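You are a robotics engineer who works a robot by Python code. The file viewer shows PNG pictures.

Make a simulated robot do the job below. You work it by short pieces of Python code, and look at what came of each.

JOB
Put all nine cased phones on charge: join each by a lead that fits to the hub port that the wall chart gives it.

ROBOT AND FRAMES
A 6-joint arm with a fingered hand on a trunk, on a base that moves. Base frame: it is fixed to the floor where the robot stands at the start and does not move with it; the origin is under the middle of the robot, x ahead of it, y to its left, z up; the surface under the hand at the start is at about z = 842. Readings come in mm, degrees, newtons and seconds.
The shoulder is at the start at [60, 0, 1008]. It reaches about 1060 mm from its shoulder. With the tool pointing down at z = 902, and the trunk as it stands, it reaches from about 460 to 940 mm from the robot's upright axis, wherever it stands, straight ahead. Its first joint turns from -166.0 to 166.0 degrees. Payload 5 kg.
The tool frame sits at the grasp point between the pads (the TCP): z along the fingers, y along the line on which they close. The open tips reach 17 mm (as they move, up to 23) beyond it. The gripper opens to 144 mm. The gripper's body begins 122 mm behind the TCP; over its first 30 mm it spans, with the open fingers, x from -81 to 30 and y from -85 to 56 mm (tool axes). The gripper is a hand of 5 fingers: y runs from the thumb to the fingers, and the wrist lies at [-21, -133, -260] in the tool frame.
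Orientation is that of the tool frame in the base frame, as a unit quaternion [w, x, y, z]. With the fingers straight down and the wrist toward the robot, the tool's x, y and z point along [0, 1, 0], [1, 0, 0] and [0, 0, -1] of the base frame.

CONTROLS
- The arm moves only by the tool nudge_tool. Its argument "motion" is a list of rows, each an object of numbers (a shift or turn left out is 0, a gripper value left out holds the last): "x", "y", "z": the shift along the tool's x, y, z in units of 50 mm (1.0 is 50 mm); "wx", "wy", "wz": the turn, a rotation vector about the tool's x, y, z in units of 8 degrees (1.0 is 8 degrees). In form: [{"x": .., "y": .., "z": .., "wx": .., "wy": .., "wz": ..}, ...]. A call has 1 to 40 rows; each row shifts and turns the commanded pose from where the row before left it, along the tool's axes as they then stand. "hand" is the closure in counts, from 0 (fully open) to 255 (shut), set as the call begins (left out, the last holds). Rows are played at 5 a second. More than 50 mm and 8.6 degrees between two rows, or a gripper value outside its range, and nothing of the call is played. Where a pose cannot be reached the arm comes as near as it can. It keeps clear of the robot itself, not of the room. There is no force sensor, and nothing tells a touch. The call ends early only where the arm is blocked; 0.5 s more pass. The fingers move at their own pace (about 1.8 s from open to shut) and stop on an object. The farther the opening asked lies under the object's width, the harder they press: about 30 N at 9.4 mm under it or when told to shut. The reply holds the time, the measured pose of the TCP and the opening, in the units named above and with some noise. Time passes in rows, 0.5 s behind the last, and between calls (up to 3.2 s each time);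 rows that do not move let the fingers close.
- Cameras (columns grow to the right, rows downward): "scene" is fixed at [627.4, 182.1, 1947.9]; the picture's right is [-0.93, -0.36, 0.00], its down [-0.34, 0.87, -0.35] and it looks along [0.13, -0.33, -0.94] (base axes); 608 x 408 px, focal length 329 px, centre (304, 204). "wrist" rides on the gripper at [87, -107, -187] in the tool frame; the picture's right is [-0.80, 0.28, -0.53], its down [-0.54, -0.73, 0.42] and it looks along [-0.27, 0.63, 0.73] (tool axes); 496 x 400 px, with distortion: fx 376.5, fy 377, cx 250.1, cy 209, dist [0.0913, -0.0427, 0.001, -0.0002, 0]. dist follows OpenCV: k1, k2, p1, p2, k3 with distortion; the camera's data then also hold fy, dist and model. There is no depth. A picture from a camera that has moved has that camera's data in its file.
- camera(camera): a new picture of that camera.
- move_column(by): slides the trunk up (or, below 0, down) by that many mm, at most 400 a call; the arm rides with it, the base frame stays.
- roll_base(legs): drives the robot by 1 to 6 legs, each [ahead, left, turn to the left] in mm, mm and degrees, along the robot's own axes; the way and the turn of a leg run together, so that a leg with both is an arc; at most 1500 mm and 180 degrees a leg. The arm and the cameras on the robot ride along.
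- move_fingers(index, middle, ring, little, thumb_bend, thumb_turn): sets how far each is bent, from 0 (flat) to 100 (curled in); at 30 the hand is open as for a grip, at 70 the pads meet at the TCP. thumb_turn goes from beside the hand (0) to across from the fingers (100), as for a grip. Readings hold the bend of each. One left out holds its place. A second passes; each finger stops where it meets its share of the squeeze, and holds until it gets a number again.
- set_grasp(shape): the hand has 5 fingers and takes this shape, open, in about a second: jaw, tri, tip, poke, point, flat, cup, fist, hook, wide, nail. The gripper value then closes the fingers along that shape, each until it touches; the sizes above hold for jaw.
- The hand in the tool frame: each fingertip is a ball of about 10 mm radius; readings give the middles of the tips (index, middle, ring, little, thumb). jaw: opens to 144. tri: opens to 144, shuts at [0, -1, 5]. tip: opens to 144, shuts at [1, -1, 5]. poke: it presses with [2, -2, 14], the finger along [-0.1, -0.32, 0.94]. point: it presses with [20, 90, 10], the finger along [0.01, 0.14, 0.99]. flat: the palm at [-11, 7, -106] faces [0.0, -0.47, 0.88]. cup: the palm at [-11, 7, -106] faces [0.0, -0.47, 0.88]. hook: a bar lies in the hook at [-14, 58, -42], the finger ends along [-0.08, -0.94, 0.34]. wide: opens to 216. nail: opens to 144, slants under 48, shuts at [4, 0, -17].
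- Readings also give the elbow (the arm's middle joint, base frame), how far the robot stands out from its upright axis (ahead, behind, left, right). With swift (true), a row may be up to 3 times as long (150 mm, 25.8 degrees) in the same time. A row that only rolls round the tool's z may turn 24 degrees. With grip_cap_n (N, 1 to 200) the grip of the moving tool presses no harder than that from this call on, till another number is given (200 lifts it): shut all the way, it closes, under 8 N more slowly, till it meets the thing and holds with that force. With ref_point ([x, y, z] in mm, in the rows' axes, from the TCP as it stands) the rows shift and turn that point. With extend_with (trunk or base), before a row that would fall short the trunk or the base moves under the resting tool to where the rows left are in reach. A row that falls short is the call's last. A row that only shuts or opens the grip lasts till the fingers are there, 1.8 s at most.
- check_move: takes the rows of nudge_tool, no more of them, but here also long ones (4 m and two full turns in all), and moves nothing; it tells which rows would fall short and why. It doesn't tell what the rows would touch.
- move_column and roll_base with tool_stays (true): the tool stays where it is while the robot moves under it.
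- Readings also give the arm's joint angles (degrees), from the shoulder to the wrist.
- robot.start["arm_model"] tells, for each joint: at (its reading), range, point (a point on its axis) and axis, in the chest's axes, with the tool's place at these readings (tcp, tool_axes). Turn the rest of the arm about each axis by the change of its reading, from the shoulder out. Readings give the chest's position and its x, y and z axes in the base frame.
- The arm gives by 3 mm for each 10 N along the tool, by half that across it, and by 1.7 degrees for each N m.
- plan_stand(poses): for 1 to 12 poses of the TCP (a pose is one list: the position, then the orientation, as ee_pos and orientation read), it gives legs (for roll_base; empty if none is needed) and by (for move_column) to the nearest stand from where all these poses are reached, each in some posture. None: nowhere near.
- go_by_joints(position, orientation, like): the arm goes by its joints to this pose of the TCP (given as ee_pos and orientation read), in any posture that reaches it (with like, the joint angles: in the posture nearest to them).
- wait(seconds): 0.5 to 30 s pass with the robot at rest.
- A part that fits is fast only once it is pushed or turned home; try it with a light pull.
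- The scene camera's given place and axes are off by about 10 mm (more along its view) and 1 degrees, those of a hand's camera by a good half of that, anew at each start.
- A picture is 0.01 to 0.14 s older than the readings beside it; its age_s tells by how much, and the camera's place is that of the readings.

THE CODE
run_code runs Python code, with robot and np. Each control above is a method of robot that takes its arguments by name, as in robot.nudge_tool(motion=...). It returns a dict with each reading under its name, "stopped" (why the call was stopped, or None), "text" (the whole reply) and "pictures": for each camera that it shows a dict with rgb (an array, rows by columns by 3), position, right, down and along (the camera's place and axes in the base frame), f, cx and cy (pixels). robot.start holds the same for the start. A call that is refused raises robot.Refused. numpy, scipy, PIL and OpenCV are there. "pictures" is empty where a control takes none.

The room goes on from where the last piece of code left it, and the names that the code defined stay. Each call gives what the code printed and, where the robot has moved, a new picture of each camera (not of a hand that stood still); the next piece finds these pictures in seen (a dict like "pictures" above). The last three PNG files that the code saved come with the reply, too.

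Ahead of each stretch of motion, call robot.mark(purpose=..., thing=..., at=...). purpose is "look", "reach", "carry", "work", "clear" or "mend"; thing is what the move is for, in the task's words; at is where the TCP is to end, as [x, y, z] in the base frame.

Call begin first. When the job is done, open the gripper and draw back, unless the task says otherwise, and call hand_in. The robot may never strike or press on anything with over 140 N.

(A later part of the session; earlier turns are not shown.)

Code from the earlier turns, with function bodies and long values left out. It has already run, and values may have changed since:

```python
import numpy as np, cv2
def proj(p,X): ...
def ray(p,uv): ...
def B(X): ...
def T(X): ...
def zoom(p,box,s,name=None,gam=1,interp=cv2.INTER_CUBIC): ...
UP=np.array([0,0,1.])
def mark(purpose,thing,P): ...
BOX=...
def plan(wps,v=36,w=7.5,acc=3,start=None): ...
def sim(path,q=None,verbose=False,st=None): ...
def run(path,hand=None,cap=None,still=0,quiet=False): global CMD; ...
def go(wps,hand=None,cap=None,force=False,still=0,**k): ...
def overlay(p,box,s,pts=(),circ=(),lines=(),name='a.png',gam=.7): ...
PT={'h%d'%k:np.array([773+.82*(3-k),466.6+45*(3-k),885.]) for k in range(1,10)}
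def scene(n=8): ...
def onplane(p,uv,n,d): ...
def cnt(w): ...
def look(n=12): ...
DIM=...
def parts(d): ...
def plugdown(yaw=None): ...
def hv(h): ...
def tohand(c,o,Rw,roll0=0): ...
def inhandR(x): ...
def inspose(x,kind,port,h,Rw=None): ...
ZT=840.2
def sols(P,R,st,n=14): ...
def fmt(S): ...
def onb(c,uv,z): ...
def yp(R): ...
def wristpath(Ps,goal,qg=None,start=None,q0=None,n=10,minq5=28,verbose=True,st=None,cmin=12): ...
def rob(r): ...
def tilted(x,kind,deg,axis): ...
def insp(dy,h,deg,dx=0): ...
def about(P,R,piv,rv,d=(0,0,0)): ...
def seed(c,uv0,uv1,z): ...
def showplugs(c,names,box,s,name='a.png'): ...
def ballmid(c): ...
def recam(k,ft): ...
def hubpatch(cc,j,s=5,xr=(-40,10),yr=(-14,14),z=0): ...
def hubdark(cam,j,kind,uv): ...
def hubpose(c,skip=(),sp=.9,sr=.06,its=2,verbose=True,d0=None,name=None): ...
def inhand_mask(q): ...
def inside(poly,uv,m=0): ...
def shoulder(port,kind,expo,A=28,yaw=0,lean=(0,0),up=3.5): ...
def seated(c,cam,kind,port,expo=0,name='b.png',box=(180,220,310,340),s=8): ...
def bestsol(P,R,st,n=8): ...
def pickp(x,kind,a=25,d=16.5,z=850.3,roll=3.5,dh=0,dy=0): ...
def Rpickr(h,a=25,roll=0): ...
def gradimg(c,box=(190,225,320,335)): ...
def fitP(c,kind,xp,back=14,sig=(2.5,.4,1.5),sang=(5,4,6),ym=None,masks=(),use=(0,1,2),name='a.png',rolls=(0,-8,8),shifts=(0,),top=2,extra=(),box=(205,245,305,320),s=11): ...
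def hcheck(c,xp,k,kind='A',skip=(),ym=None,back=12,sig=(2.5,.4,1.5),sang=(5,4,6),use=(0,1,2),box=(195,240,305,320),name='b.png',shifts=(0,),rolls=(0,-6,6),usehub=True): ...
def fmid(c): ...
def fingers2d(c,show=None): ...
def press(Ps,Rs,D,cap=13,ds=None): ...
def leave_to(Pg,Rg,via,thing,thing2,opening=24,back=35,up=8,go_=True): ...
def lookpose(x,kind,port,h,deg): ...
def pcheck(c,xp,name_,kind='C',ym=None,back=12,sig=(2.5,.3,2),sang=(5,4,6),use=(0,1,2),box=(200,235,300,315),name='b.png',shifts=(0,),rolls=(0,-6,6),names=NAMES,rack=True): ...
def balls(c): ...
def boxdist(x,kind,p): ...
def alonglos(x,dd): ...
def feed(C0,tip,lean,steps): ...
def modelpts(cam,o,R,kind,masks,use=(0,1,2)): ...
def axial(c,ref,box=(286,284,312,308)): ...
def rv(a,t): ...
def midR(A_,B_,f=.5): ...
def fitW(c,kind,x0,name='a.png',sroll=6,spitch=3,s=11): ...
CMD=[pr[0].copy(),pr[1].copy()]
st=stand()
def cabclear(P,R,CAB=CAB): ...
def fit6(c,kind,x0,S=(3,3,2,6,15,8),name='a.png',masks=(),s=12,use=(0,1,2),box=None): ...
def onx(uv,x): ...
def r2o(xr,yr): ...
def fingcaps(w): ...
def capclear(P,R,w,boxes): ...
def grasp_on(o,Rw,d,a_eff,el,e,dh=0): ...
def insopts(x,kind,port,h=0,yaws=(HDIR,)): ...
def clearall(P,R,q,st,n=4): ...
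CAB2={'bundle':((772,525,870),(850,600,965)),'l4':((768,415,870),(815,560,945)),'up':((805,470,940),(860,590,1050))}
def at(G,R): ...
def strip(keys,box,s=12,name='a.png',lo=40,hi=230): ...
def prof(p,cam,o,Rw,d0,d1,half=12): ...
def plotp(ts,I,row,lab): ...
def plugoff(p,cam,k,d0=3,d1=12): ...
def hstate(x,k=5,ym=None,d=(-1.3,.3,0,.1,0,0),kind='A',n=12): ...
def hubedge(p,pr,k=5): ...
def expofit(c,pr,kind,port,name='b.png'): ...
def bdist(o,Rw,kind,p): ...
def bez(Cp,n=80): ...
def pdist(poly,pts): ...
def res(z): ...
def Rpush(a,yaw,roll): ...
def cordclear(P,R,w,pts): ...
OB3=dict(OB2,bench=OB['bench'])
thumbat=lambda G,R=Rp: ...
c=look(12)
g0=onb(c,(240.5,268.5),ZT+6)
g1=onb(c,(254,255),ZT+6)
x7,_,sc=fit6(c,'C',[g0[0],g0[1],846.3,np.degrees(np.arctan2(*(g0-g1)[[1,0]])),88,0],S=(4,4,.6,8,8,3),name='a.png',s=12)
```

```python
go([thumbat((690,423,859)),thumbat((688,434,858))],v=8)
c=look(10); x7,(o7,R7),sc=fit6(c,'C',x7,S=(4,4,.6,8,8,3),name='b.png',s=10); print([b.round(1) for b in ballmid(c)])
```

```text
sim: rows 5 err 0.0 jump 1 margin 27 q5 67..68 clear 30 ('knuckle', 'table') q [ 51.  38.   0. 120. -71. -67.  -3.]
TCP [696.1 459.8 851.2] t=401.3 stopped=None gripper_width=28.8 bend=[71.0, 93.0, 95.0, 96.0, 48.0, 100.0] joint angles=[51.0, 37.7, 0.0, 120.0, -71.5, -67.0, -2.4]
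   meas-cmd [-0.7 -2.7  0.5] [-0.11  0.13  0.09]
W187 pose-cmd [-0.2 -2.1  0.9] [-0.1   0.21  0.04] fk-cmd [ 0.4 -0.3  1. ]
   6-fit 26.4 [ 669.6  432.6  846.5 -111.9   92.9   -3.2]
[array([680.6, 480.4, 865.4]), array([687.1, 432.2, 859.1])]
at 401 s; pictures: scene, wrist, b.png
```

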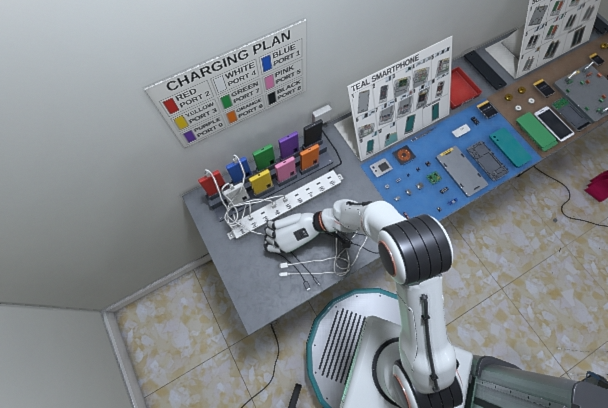

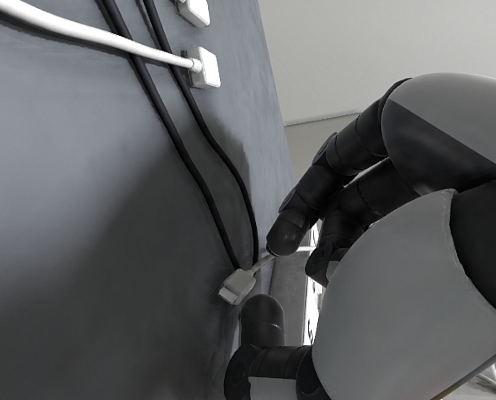

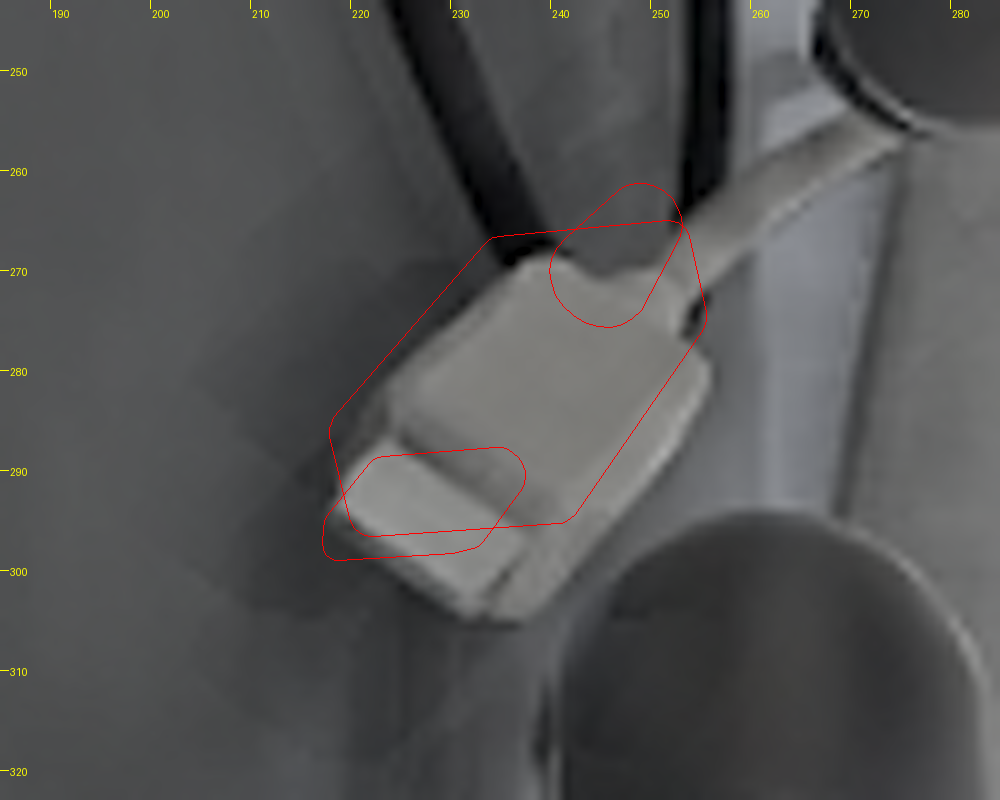

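```python
for r0 in (35,55):
    x8,(o8,R8),sc=fit6(c,'C',[671,429.5,846,-115,r0,-5],S=(4,4,1,8,12,6),name='a.png' if r0==35 else 'b.png',s=10)
    print(bdist(o8,R8,'C',ballmid(c)[1]), (np.r_[tuple(parts(DIM['C'])[:2])]@R8.T+o8)[:,2].min()-ZT)
```

```text
6-fit 49.4 [ 670.7  431.9  846.8 -118.6   47.5   -1.9]
12.480843226031011 0.49493839723425026
   6-fit 48.6 [ 670.9  432.   846.7 -118.5   48.7   -2. ]
12.419808039921037 0.38225047308196736
at 401 s; pictures: a.png, b.png
```

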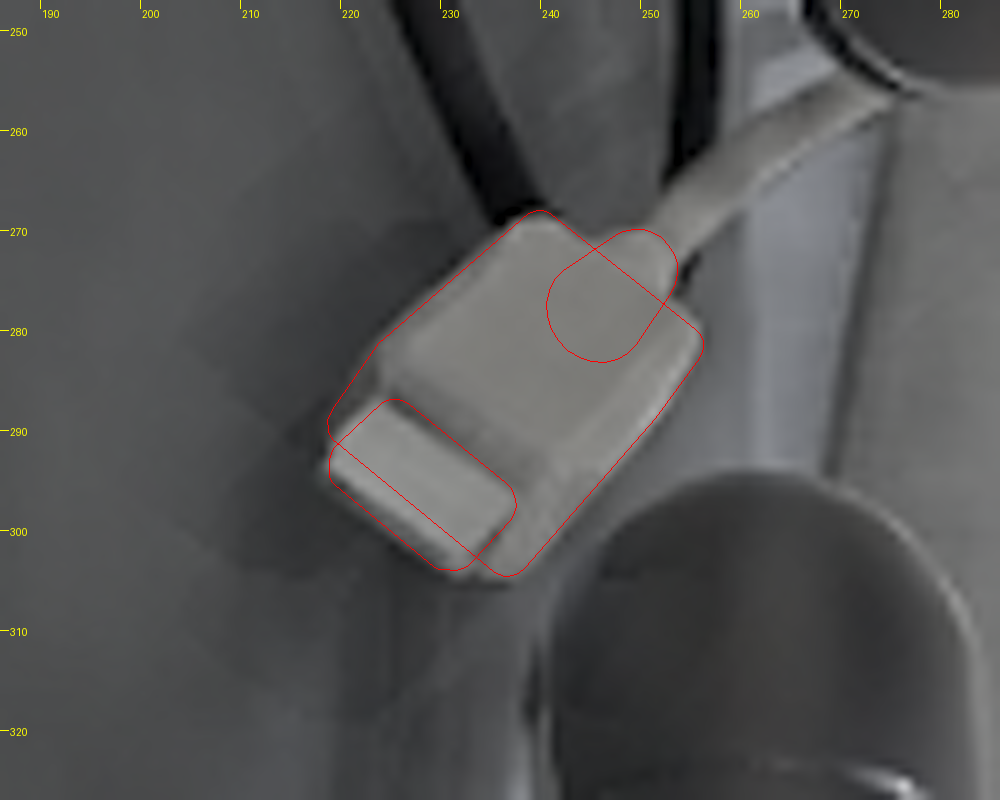

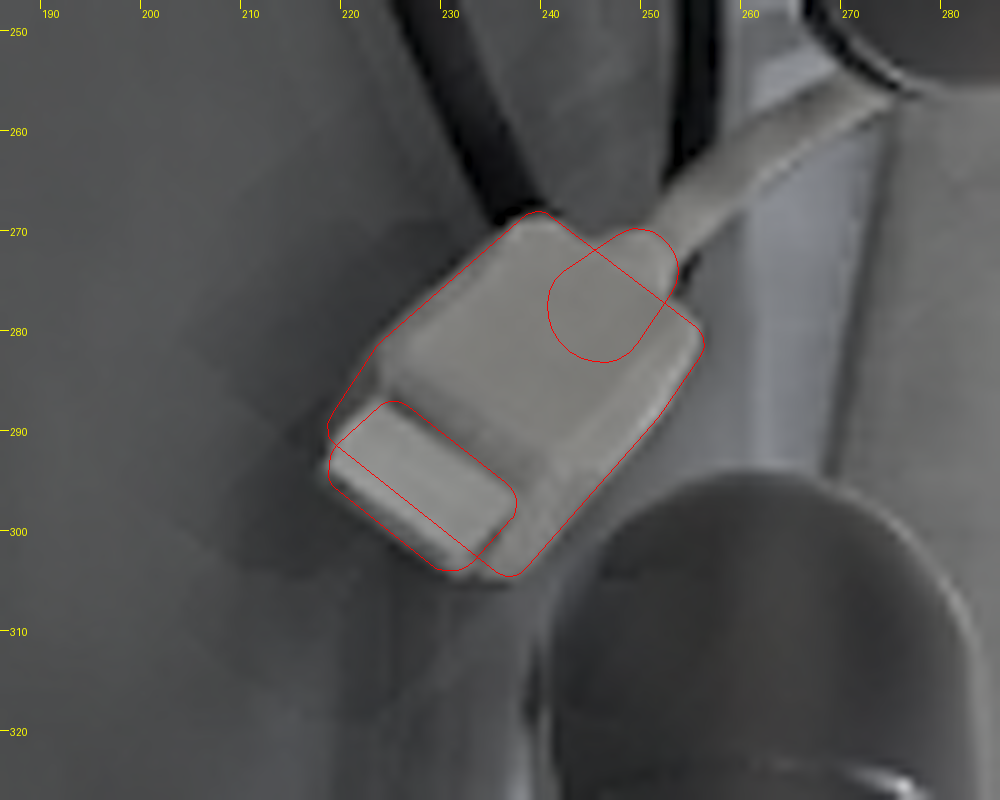

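```python
go([thumbat((694,425,858)),thumbat((694,421,851.0))],v=7)
c=look(10); x9,(o9,R9),sc=fit6(c,'C',[675,429.5,843.6,-118,0,-1],S=(4,4,.6,8,10,4),name='b.png',s=10); print([b.round(1) for b in ballmid(c)])
```

```text
sim: rows 5 err 0.0 jump 1 margin 27 q5 67..68 clear 28 ('knuckle', 'table') q [ 52.  40.   0. 118. -72. -68.  -2.]
TCP [702.  449.  844.5] t=402.7 stopped=None gripper_width=28.8 bend=[71.0, 93.0, 95.0, 96.0, 48.0, 100.0] joint angles=[52.4, 39.3, 0.0, 118.1, -72.8, -67.6, -2.0]
   meas-cmd [-0.8 -0.4  0.8] [-0.25  0.19  0.05]
W188 pose-cmd [-0.9 -0.7  1.5] [-0.22  0.23  0.04] fk-cmd [ 0.8 -0.1  1.9]
   6-fit 13.6 [ 673.   430.7  843.7 -117.     4.8   -0.4]
[array([685.8, 468.9, 859. ]), array([693.4, 420.3, 852.4])]
at 403 s; pictures: scene, wrist, b.png
```

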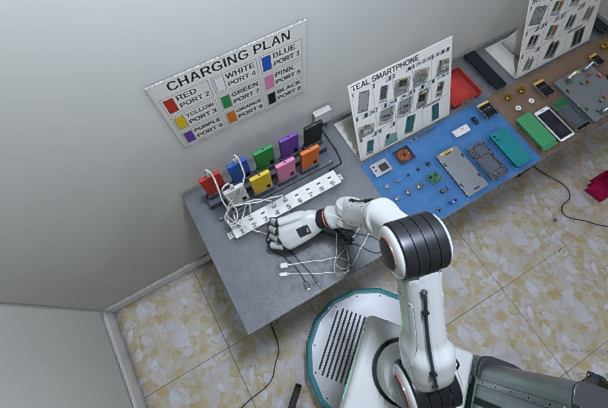

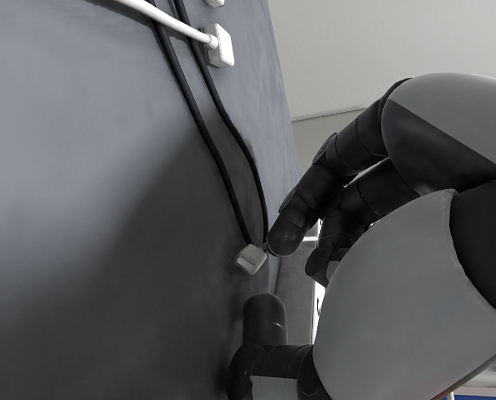

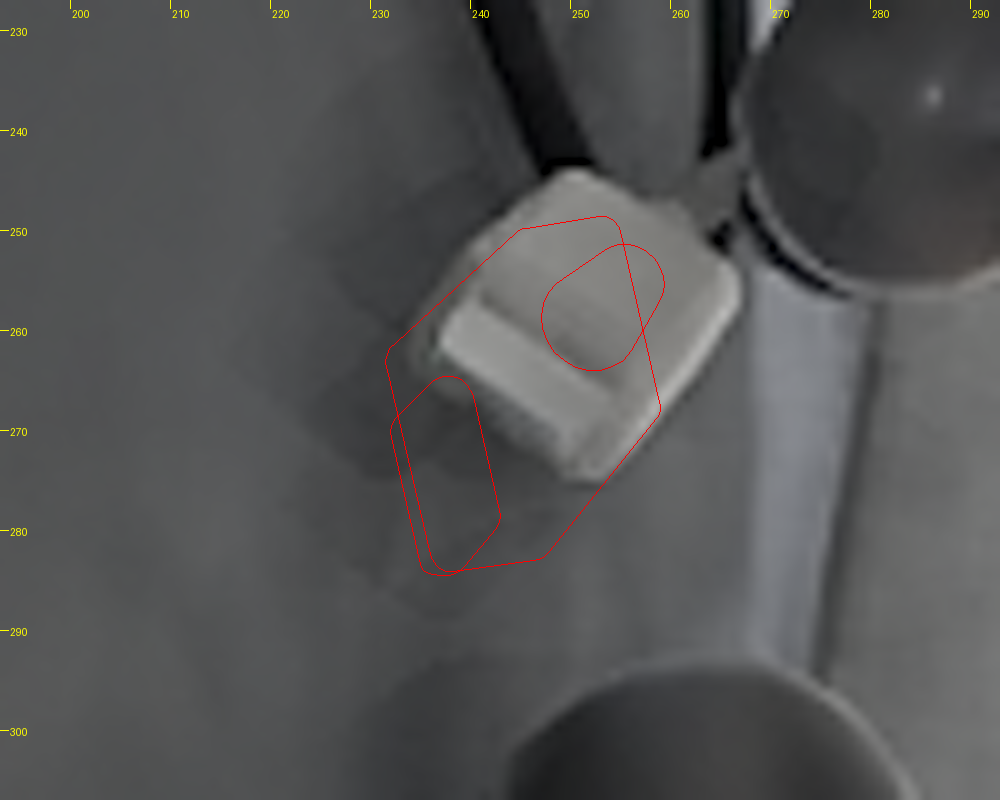

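```python
x9,(o9,R9),sc=fit6(c,'C',[671,433,846.7,-122,48,-2],S=(4,4,.6,8,10,4),name='b.png',s=10)
Pk,Rk=pickp([x9[0],x9[1],x9[3]],'C',a=8,d=13,z=852.3,roll=-4,dh=-4); print(capclear(Pk,Rk,17,OB3),[clearall(Pk,Rk,x[0],st,3) for x in sols(Pk,Rk,st,8) if x[0][5]<0])
P0,R0=CMD; st0=(P0+[3,-4,22],R0)
W=wristpath([(690,440,880)],(Pk+UP*20,Rk),start=st0,n=6)
path=plan([st0]+W,v=26,w=7); ok,q=sim(path); assert ok
print([capclear(p,r,20,OB3)[0][0] for p,r in path],[cabclear(p,r,CAB2)[0] for p,r in path])
mark('reach','lead 3 phone plug',Pk); run(path,hand=cnt(17))
c=look(12); x9,(o9,R9),sc=fit6(c,'C',x9,S=(4,4,.6,8,15,4),name='a.png',s=10); zoom(c,(0,0,496,400),2,'c.png',gam=.7)
```

```text
6-fit 46.2 [ 673.7  437.3  846.9 -119.5   45.1    3.9]
[(-3.7, 1, 'hub'), (-0.2, 2, 'bench'), (0.3, 0, 'hub')] [[(20, ('knuckle', 'table'), [634.0, 482.0, 876.0]), (24, ('curl2', 'table'), [672.0, 509.0, 880.0]), (24, ('wr', 'front'), [773.0, 448.0, 1040.0])]]
  wristpath turn 71 (direct 69) clear 56 (15, 0) [[11, 56, 9], [18, 68, 5], [40, 85, 0]]
  sim: rows 14 err 0.0 jump 11 margin 29 q5 66..103 clear 36 ('knuckle', 'table') q [  33.   54.    0.   72. -133. -103.   69.]
[8.2, 23.3, 31.3, 35.3, 35.7, 33.9, 30.5, 26.9, 22.5, 18.0, 14.0, 9.7, 6.5, 4.9] [49, 48, 48, 46, 44, 42, 40, 38, 32, 26, 21, 16, 9, 5]
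TCP [681.3 448.5 853.8] t=406.1 stopped=None gripper_width=16.4 bend=[73.0, 93.0, 95.0, 96.0, 51.0, 100.0] joint angles=[32.8, 54.0, 0.0, 71.5, -132.6, -103.5, 69.3]
   meas-cmd [-0.3 -0.6 -1.3] [-0.12  0.5   0.18]
W189 pose-cmd [ 0.6 -1.8 -0.6] [-0.14  0.44  0.17] fk-cmd [ 0.6 -1.1  0.2]
   6-fit 16.6 [ 674.6  438.1  846.9 -119.9   54.6    2.3]
at 406 s; pictures: scene, wrist, b.png, a.png, c.png
```

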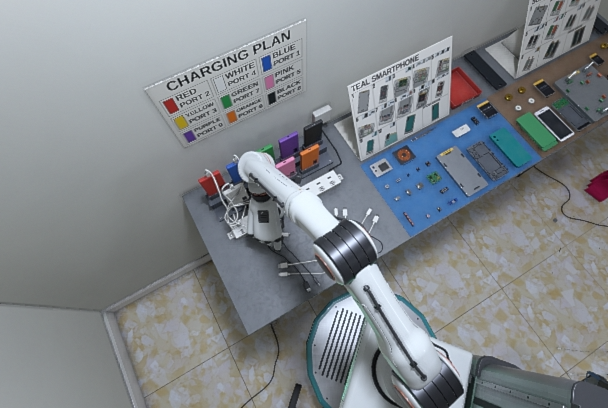

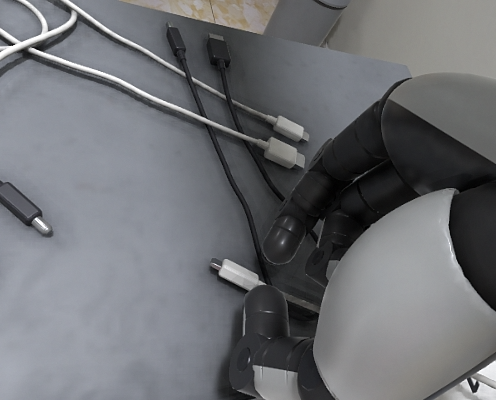

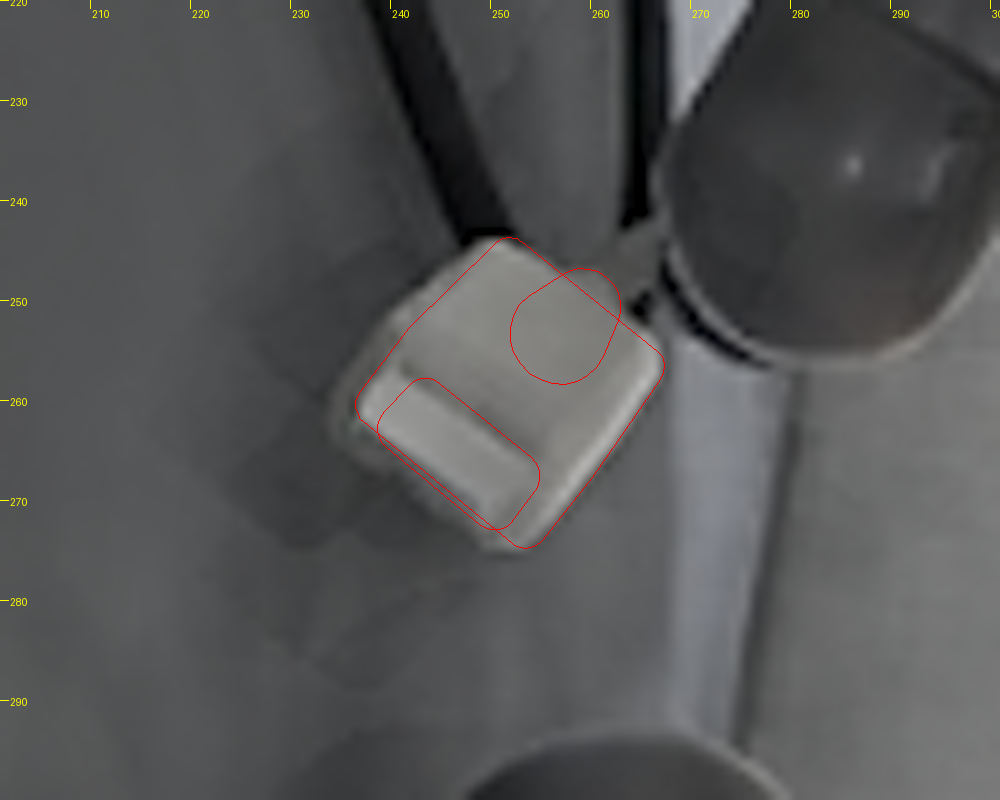

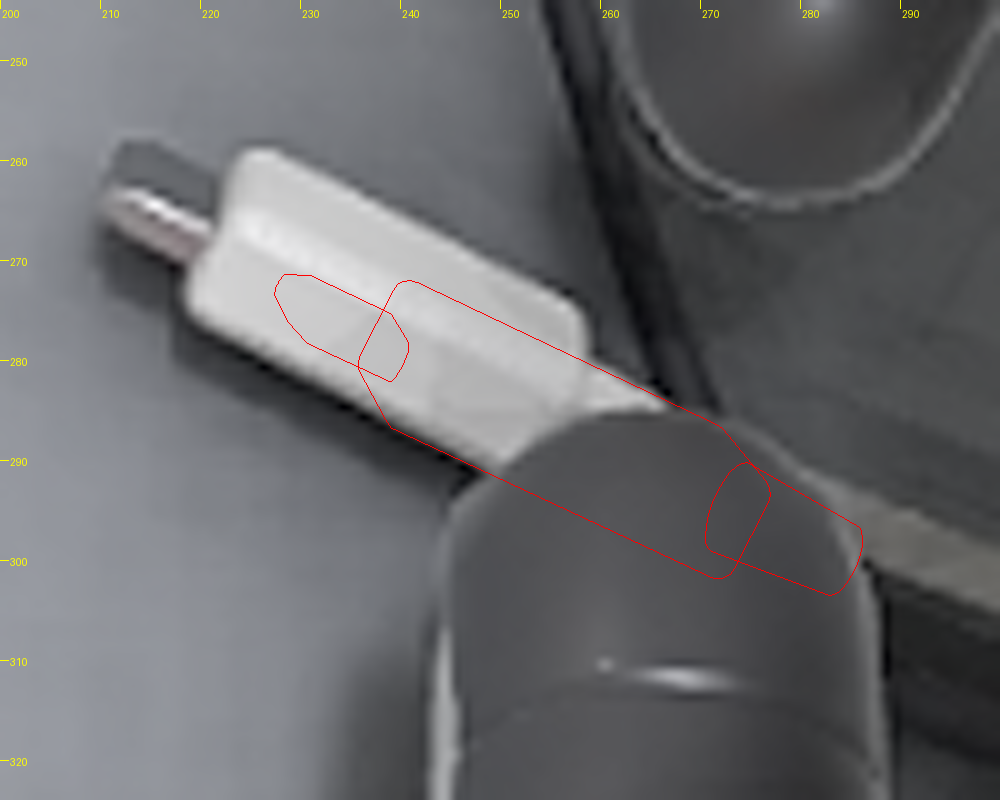

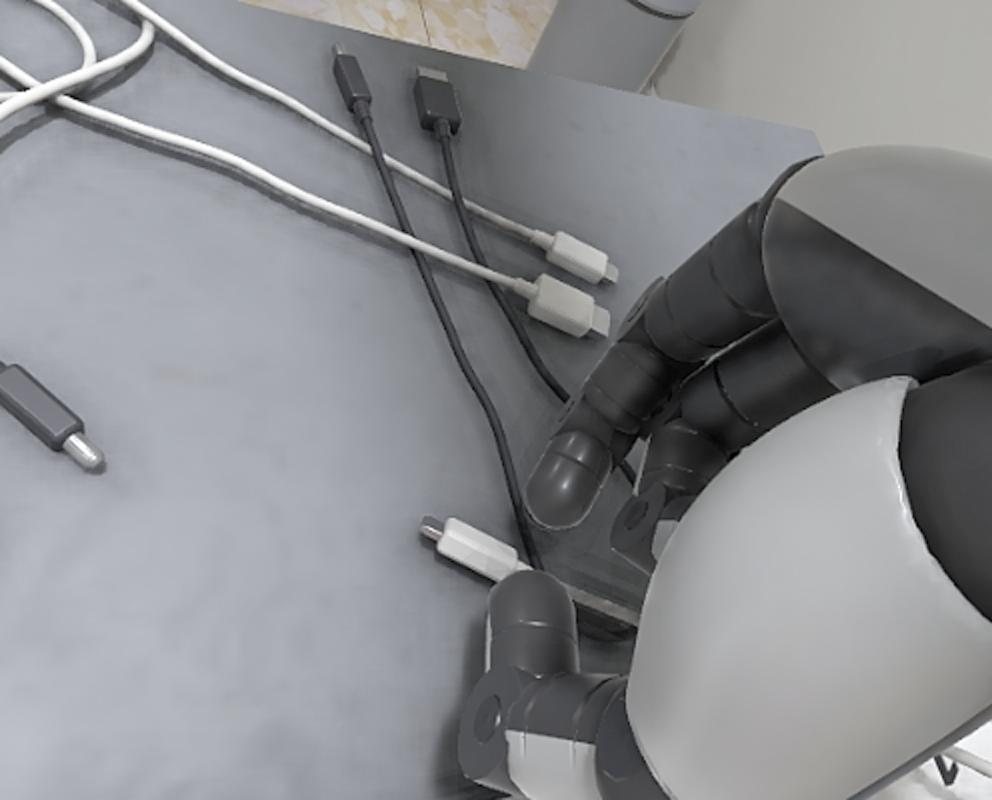

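```python
g=seed(c,(221.5,267),(256,283),7)
x9,(o9,R9),sc=fit6(c,'C',[g[0],g[1],846.5,g[2],45,0],S=(3,3,.5,6,15,3),name='a.png',s=10)
print('L5',[onb(c,uv,ZT+2.2).round(1).tolist() for uv in ((240,195),(250,222),(259,255),(268,283))])
```

```text
6-fit 62.7 [ 666.3  429.1  846.5 -122.8   36.    -0.9]
L5 [[616.3, 453.6, 842.4], [636.6, 456.3, 842.4], [659.7, 457.2, 842.4], [678.1, 458.8, 842.4]]
at 406 s; pictures: a.png
```

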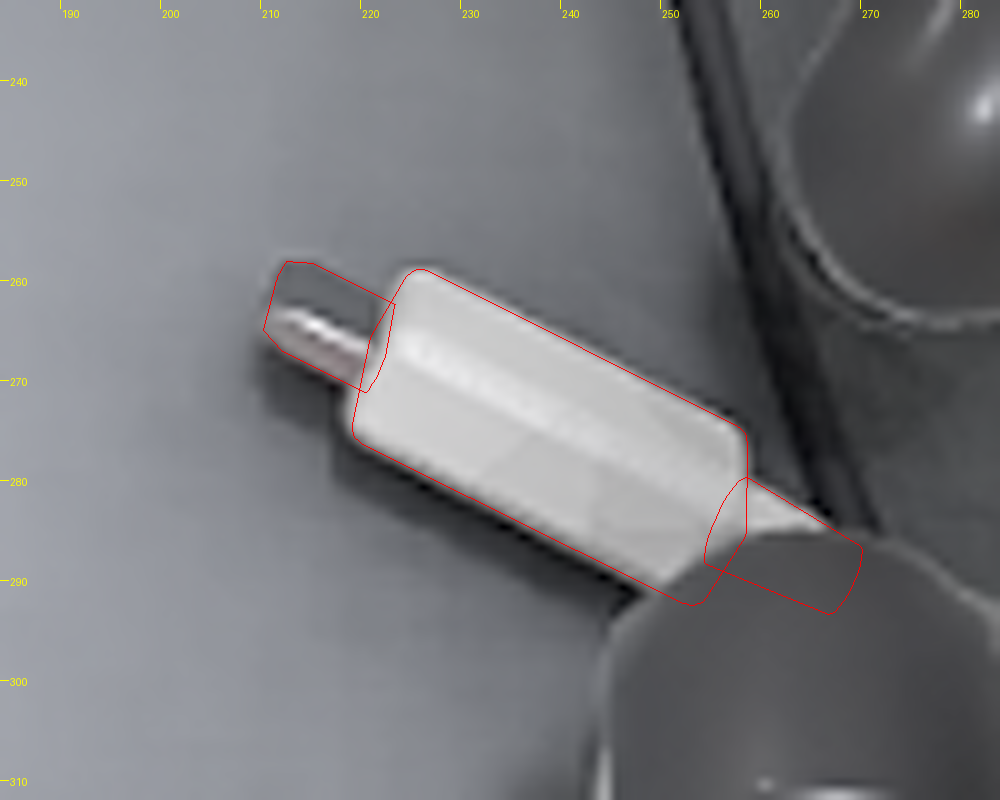

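```python
Rk=Rpickr(x9[3]+1,12,-10); G=np.r_[x9[:2],0]-hv(x9[3])*14
idx=np.array([3.8,19,-15.5]); Pk=G-Rk@np.array([3.4,-.5,-16.7]); Pk[2]=850.0-(Rk@idx)[2]
print(capclear(Pk,Rk,17,OB3),(Pk+Rk@idx).round(1),(Pk+Rk@[2.8,-19.3,-17.8]).round(1))
off=CMD[0]-c['pr'][0]; Pk=Pk+off*[.5,.5,0]
go([(Pk+UP*10,Rk),(Pk,Rk)],v=8,w=4)
c=look(8); x9,(o9,R9),sc=fit6(c,'C',x9,S=(2,2,.5,6,10,3),name='b.png',s=10); print(tohand(c,o9,R9).round(1),[b.round(1) for b in ballmid(c)])
```

```text
[(0.2, 2, 'bench'), (4.4, 1, 'hub'), (7.4, 0, 'hub')] [657.4 450.3 850. ] [690.  431.9 858.7]
  sim: rows 6 err 0.0 jump 4 margin 22 q5 95..102 clear 16 ('knuckle', 'table') q [  30.   52.    0.   76. -142.  -95.   69.]
TCP [676.  439.3 837.9] t=407.8 stopped=None gripper_width=16.8 bend=[73.0, 93.0, 95.0, 96.0, 51.0, 100.0] joint angles=[30.5, 52.1, 0.0, 76.6, -141.7, -94.7, 69.2]
   meas-cmd [ 0.3 -1.   0.3] [-0.1   0.14  0.01]
W190 pose-cmd [-0.3 -1.6  0.1] [-0.09  0.14  0.06] fk-cmd [ 0.4 -0.8  1.5]
   6-fit 71.9 [ 666.4  427.9  846.5 -123.4   36.3   -1.3]
[15.5  0.4 -5.9 13.1  1.8  0. ] [array([656.7, 448.1, 851.2]), array([689.5, 430.6, 859.5])]
at 408 s; pictures: scene, wrist, b.png
```

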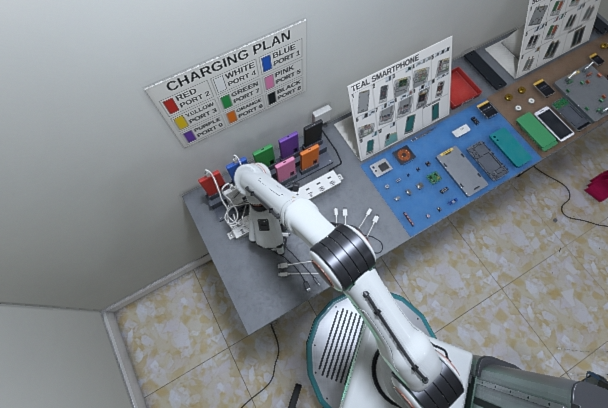

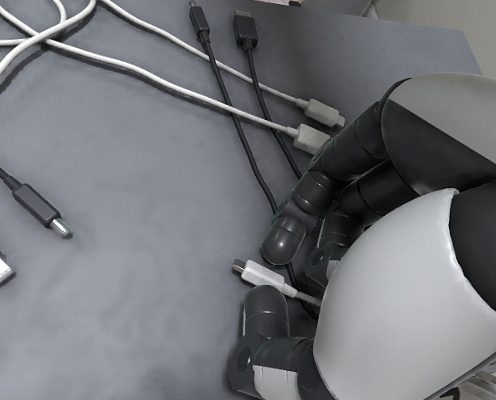

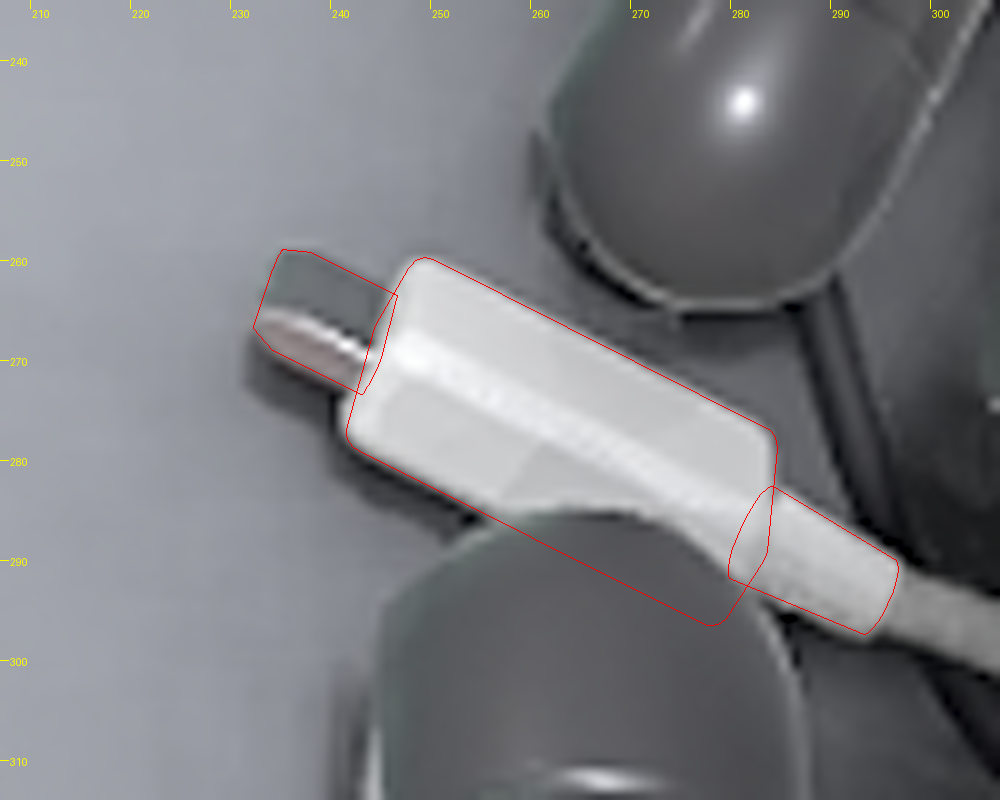

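```python
P0,R0=CMD; piv=P0+R0@np.array([3.4,-.5,-16.7]); ax=-hv(x9[3])
P1,R1=about(P0,R0,piv,ax*4,d=[0,0,-2.0]); run([(P1,R1)],still=1)
run([(P1-UP*.5,R1)],hand=255,cap=7,still=2)
c=look(12); xa,(oa,Ra),sc=fit6(c,'C',x9,S=(2,2,1.5,6,25,4),name='a.png',s=10); xb=tohand(c,oa,Ra); Rp_=c['pr'][1].T@Ra
def fullhand(c,o,Rw):
    x=tohand(c,o,Rw); D=inhandR(x).T@c['pr'][1].T@Rw; x[5]=np.degrees(np.arctan2(D[2,1],D[1,1])); return x
xb=fullhand(c,oa,Ra); print(xb.round(1),balls(c).round(1),[round(boxdist(xb,'C',b),1) for b in balls(c)],[b.round(1) for b in ballmid(c)])
```

```text
TCP [674.4 439.8 834.8] t=408.6 stopped=None gripper_width=17.6 bend=[73.0, 93.0, 95.0, 96.0, 51.0, 100.0] joint angles=[31.4, 55.1, 0.0, 72.5, -137.5, -100.9, 70.3]
   meas-cmd [-0.3 -1.2 -0.7] [-0.17  0.19  0.13]
TCP [673.8 442.1 836.3] t=410.2 stopped=None gripper_width=7.0 bend=[74.0, 98.0, 99.0, 100.0, 54.0, 100.0] joint angles=[31.4, 55.0, 0.0, 72.5, -137.5, -100.8, 70.4]
   meas-cmd [-0.8  1.1  1.3] [-0.24  0.1   0.14]
W191 pose-cmd [-0.5 -0.3  1.6] [-0.23  0.14  0.15] fk-cmd [ 0.8 -0.6  2.5]
   6-fit 45.5 [ 666.5  429.3  846.8 -120.3   39.4   -0.3]
[15.5 -0.6 -7.2 12.6 -1.4 33.3] [[  4.7  12.7 -15.4]
 [  4.1 -14.  -19.5]] [np.float64(9.0), np.float64(10.7)] [array([660.4, 446.8, 851.2]), array([685.4, 435.2, 857.6])]
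at 410 s; pictures: scene, wrist, a.png
```

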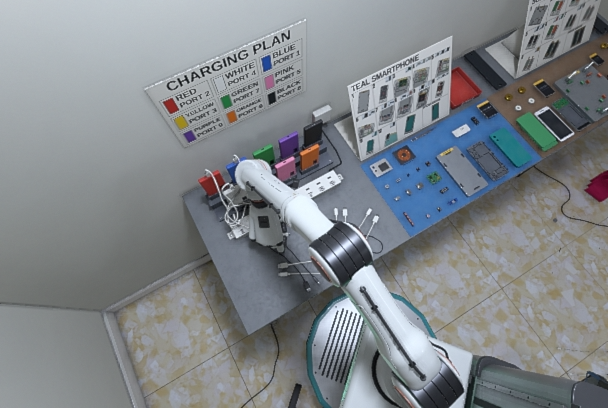

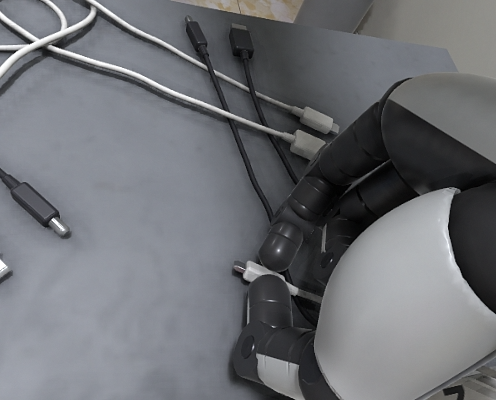

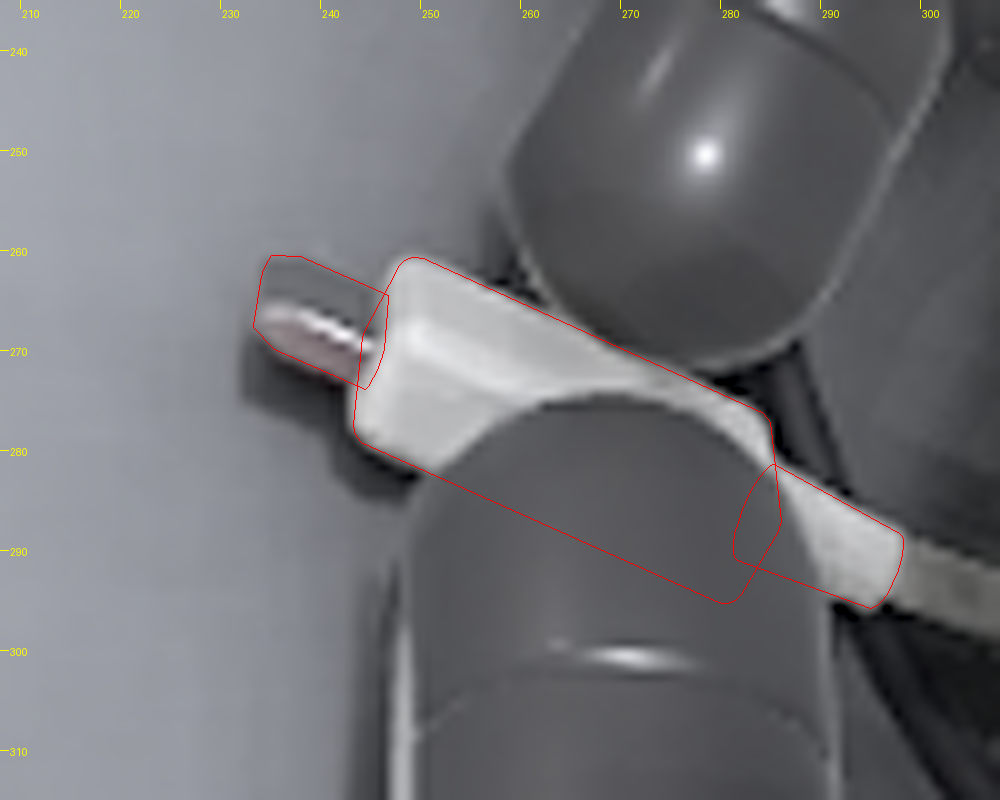

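```python
for rl in (33,40,48):
    x=xb.copy(); x[5]=rl; P,R=inspose(x,'C',PT['pink'],-3,plugdown()); print(rl,yp(R),P.round(0),[(q.round(0).tolist(),clearall(P,R,q,st,4)) for q,m,cl in sols(P,R,st,8) if q[5]<0])
s=scene(8); 
def proj_s(P): return proj(s,B(np.array(P,float)))
overlay(s,(330,20,470,180),6,name='a.png',gam=1,lines=[([proj_s(p) for p in ([790,52,840],[790,52,1140],[1000,52,1140],[1000,52,840],[790,52,840])],'red')])
```

```text
33 [32. 13.  1.] [ 856.  336. 1010.] [([65.0, 52.0, 0.0, 81.0, -67.0, -107.0, -1.0], [(14, ('thumb', 'front'), [811.0, 242.0, 1028.0]), (30, ('fore', 'board'), [716.0, 89.0, 1084.0]), (32, ('wr', 'board'), [716.0, 89.0, 1084.0]), (35, ('wrist', 'board'), [716.0, 89.0, 1084.0])])]
40 [39. 13.  1.] [ 855.  337. 1010.] [([65.0, 57.0, 0.0, 71.0, -67.0, -116.0, 7.0], [(-3, ('fore', 'board'), [747.0, 75.0, 1084.0]), (-1, ('wr', 'board'), [747.0, 75.0, 1084.0]), (1, ('wrist', 'board'), [747.0, 75.0, 1084.0]), (9, ('thumb', 'front'), [822.0, 238.0, 1028.0])])]
48 [47. 13.  1.] [ 854.  338. 1010.] [([64.0, 64.0, 0.0, 59.0, -64.0, -127.0, 18.0], [(-39, ('fore', 'board'), [783.0, 63.0, 1084.0]), (-37, ('wr', 'board'), [783.0, 63.0, 1084.0]), (-35, ('wrist', 'board'), [783.0, 63.0, 1084.0]), (6, ('thumb', 'front'), [835.0, 235.0, 1028.0])])]
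at 410 s; pictures: a.png
```

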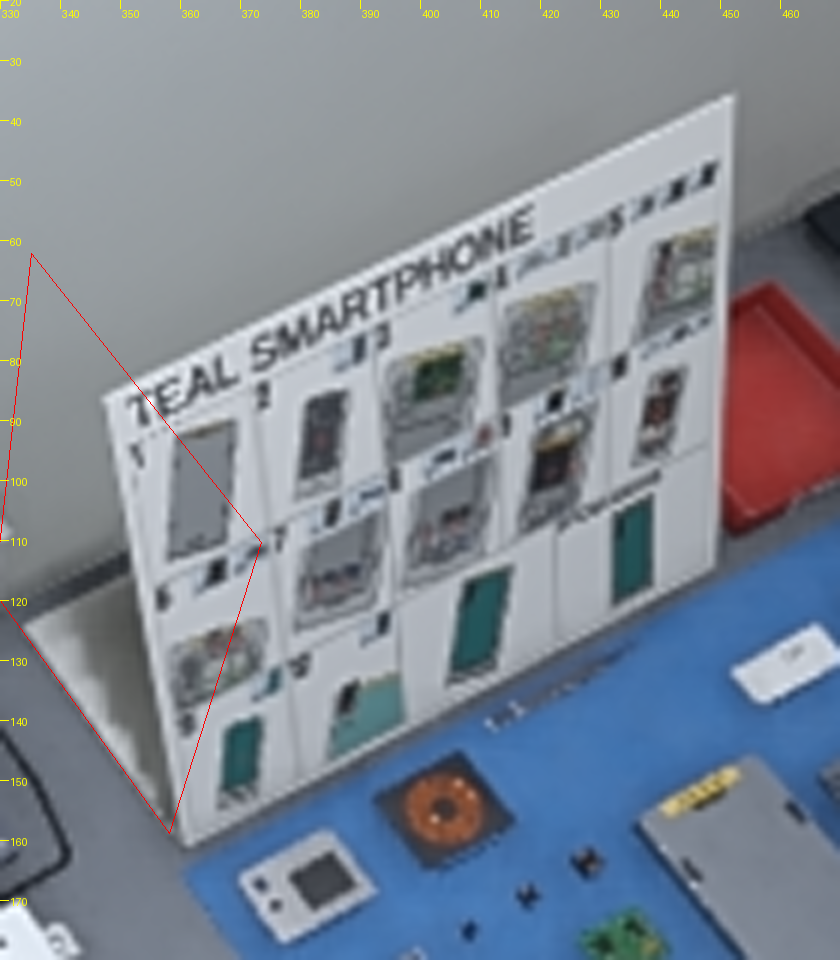

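```python
tp=onplane(s,np.array([347,86.]),*( [B(np.array([0,50.,0])),B(np.array([0,1.,0]))] )) if False else None
v=T(ray(s,np.array([347,86.]))); o_=T(s['position']); print('board top',(o_+v*(50-o_[1])/v[1]).round(0))
BOX.pop('board'); BOX.update({'board':((778,-450,800),(1000,52,930)),'board2':((812,-450,800),(1000,52,1020)),'board3':((845,-450,800),(1000,52,1135))})
xh=xb.copy(); ym=xh[1]-12*np.sin(np.radians(xh[4])); FM0=balls(c)[:,1].mean()
Pl,Rl=inspose(xh,'C',PT['pink']+[-1,0,0],9,plugdown())
P0,R0=CMD; st0=(P0+UP*28,R0)
W=wristpath([(690,425,945),(760,370,1025)],(Pl+[-14,-5,14],Rl),start=st0)
path=plan([(P0+UP*10,R0),st0]+W+[(Pl,Rl)],v=30,w=7); ok,q=sim(path); assert ok
print([cabclear(p,r,CAB2)[0] for p,r in path])
mark('carry','lead 3 phone plug',Pl); run(path[:5],cap=11)
c=look(8); xh1=fitP(c,'C',xh,back=12,ym=ym,sig=(2,.5,1.5),sang=(5,4,10),rolls=(0,15,-15,40),top=2); print([round(boxdist(xh1,'C',b),1) for b in balls(c)]); REST=path[5:]
```

```text
board top [ 928.   50. 1103.]
  wristpath turn 96 (direct 91) clear 62 (0, 0) [[56, 93, -2], [51, 75, 3], [46, 56, 4], [41, 37, 3], [35, 21, 2]]
  sim: rows 18 err 0.0 jump 5 margin 27 q5 102..108 clear 25 ('thumb', 'front') q [  65.   51.    0.   81.  -67. -107.    1.]
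[10, 10, 20, 40, 55, 64, 61, 60, 62, 69, 78, 84, 91, 98, 104, 103, 95, 87]
TCP [681.  433.3 913.1] t=411.7 stopped=None gripper_width=4.9 bend=[74.0, 100.0, 100.0, 100.0, 55.0, 100.0] joint angles=[40.5, 44.8, 0.0, 79.4, -121.9, -104.1, 56.9]
   meas-cmd [-0.5 -0.3 -1.6] [ 0.07 -0.19  0.19]
W192 pose-cmd [ 0.3 -1.  -1.2] [ 0.05 -0.08  0.11] fk-cmd [ 0.9  0.2 -0.1]
   fit 31.1 [16.  -0.1 -7.5 11.3  0.9 39. ] tip [22.8 -0.  -6.1]
   fit 31.1 [16.  -0.1 -7.5 11.4  0.9 39. ] tip [22.8 -0.  -6.1]
[np.float64(8.9), np.float64(8.9)]
at 412 s; pictures: scene, wrist, a.png
```

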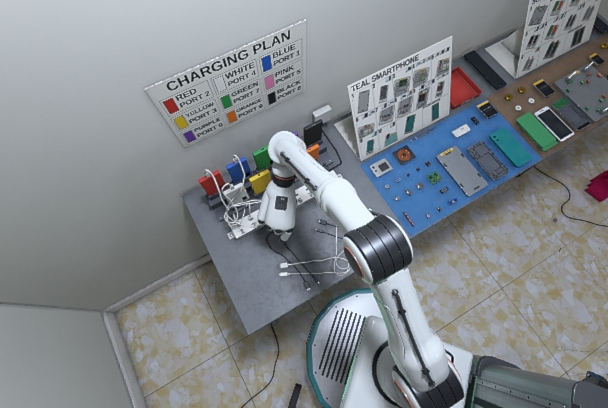

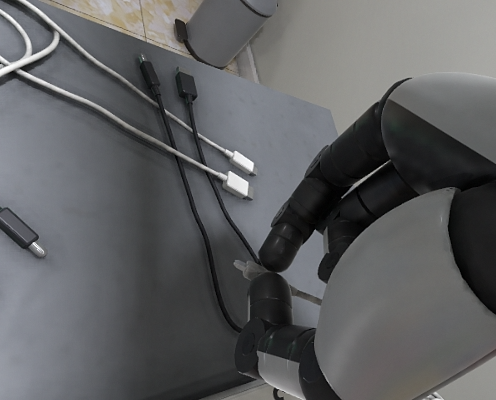

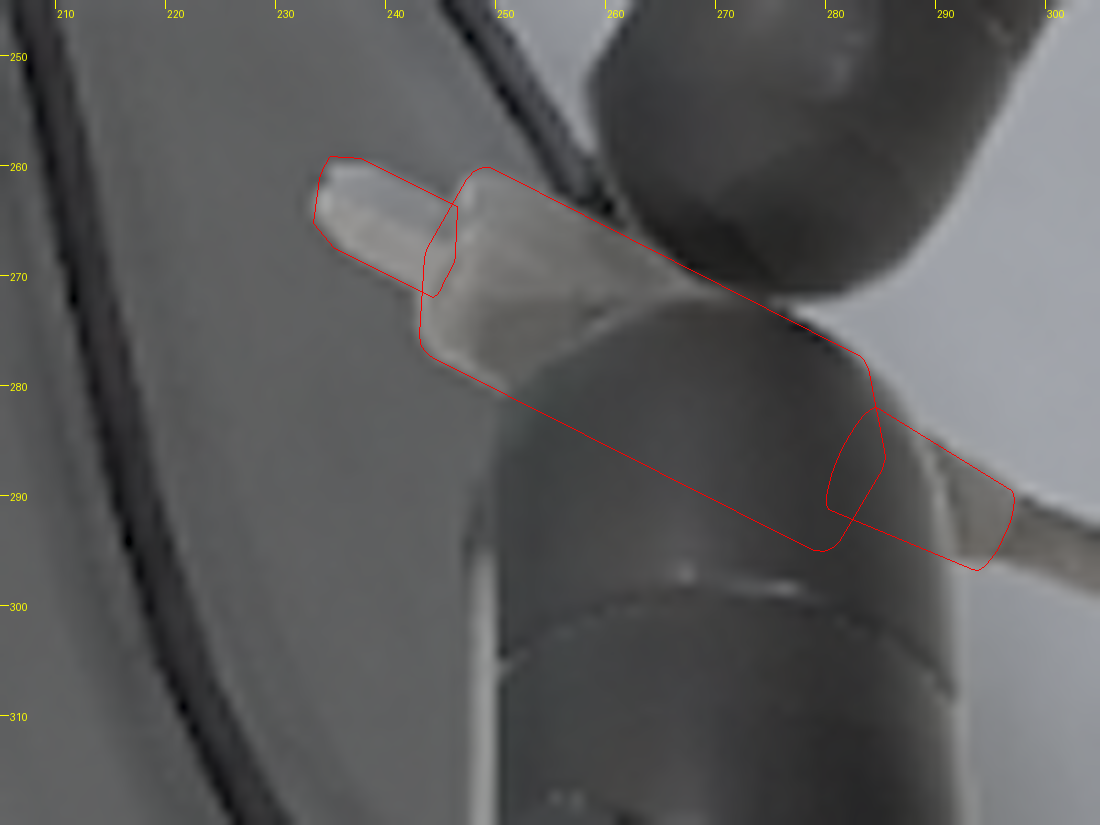

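```python
xh=xh1.copy(); Pl,Rl=inspose(xh,'C',PT['pink']+[-1,0,0],9,plugdown())
W=wristpath([(715,405,985),(775,360,1030)],(Pl+[-14,-6,12],Rl))
path=plan(W+[(Pl,Rl)],v=28,w=7); ok,q=sim(path); assert ok
run(path)
c=look(16); xh,pr,e=pcheck(c,xh,'pink',ym=-.4,sig=(2,.4,1.5),sang=(5,4,8),rolls=(0,10,-10)); print([round(boxdist(xh,'C',b),1) for b in balls(c)],balls(c).round(1))
s=scene(8); zoom(s,(190,140,330,270),7,'c.png',gam=.9)
```

```text
wristpath turn 75 (direct 74) clear 53 (0, 0) [[52, 76, 3], [49, 61, 4], [46, 46, 4], [43, 32, 2], [40, 18, 0]]
  sim: rows 14 err 0.0 jump 5 margin 44 q5 105..114 clear 22 ('thumb', 'front') q [  65.   54.    0.   74.  -67. -113.    4.]
TCP [ 853.9  336.9 1021.4] t=414.9 stopped=None gripper_width=4.4 bend=[74.0, 100.0, 100.0, 100.0, 55.0, 100.0] joint angles=[64.5, 54.3, 0.0, 74.3, -67.4, -113.4, 4.0]
   meas-cmd [-0.5  0.4 -1.4] [-0.06  0.4   0.02]
W193 pose-cmd [-0.4 -0.3 -1.9] [-0.04  0.51  0.09] fk-cmd [-0.   1.6 -0.4]
  rack pose [-0.01 -0.53 -0.06  0.07  0.05  0.06] +- [0.19 0.36 0.11] [('red', 10, 0.24), ('green', 20, 0.34), ('purple', 15, 0.26), ('white', 28, 0.51), ('yellow', 31, 0.2), ('pink', 41, 0.08), ('orange', 29, 0.18)]
   fit 34.0 [15.5 -0.  -7.3 11.6  1.2 38.9] tip [22.3  0.1 -5.9]
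tip-port [-1.4  -0.52  7.58] lean [-0.5  0.5] twist 0.3 pose-cmd [-0.4 -0.8 -1.9]
[np.float64(8.8), np.float64(9.3)] [[  4.2  12.2 -14.9]
 [  4.2 -12.6 -19. ]]
at 415 s; pictures: scene, wrist, b.png, a.png, c.png
```

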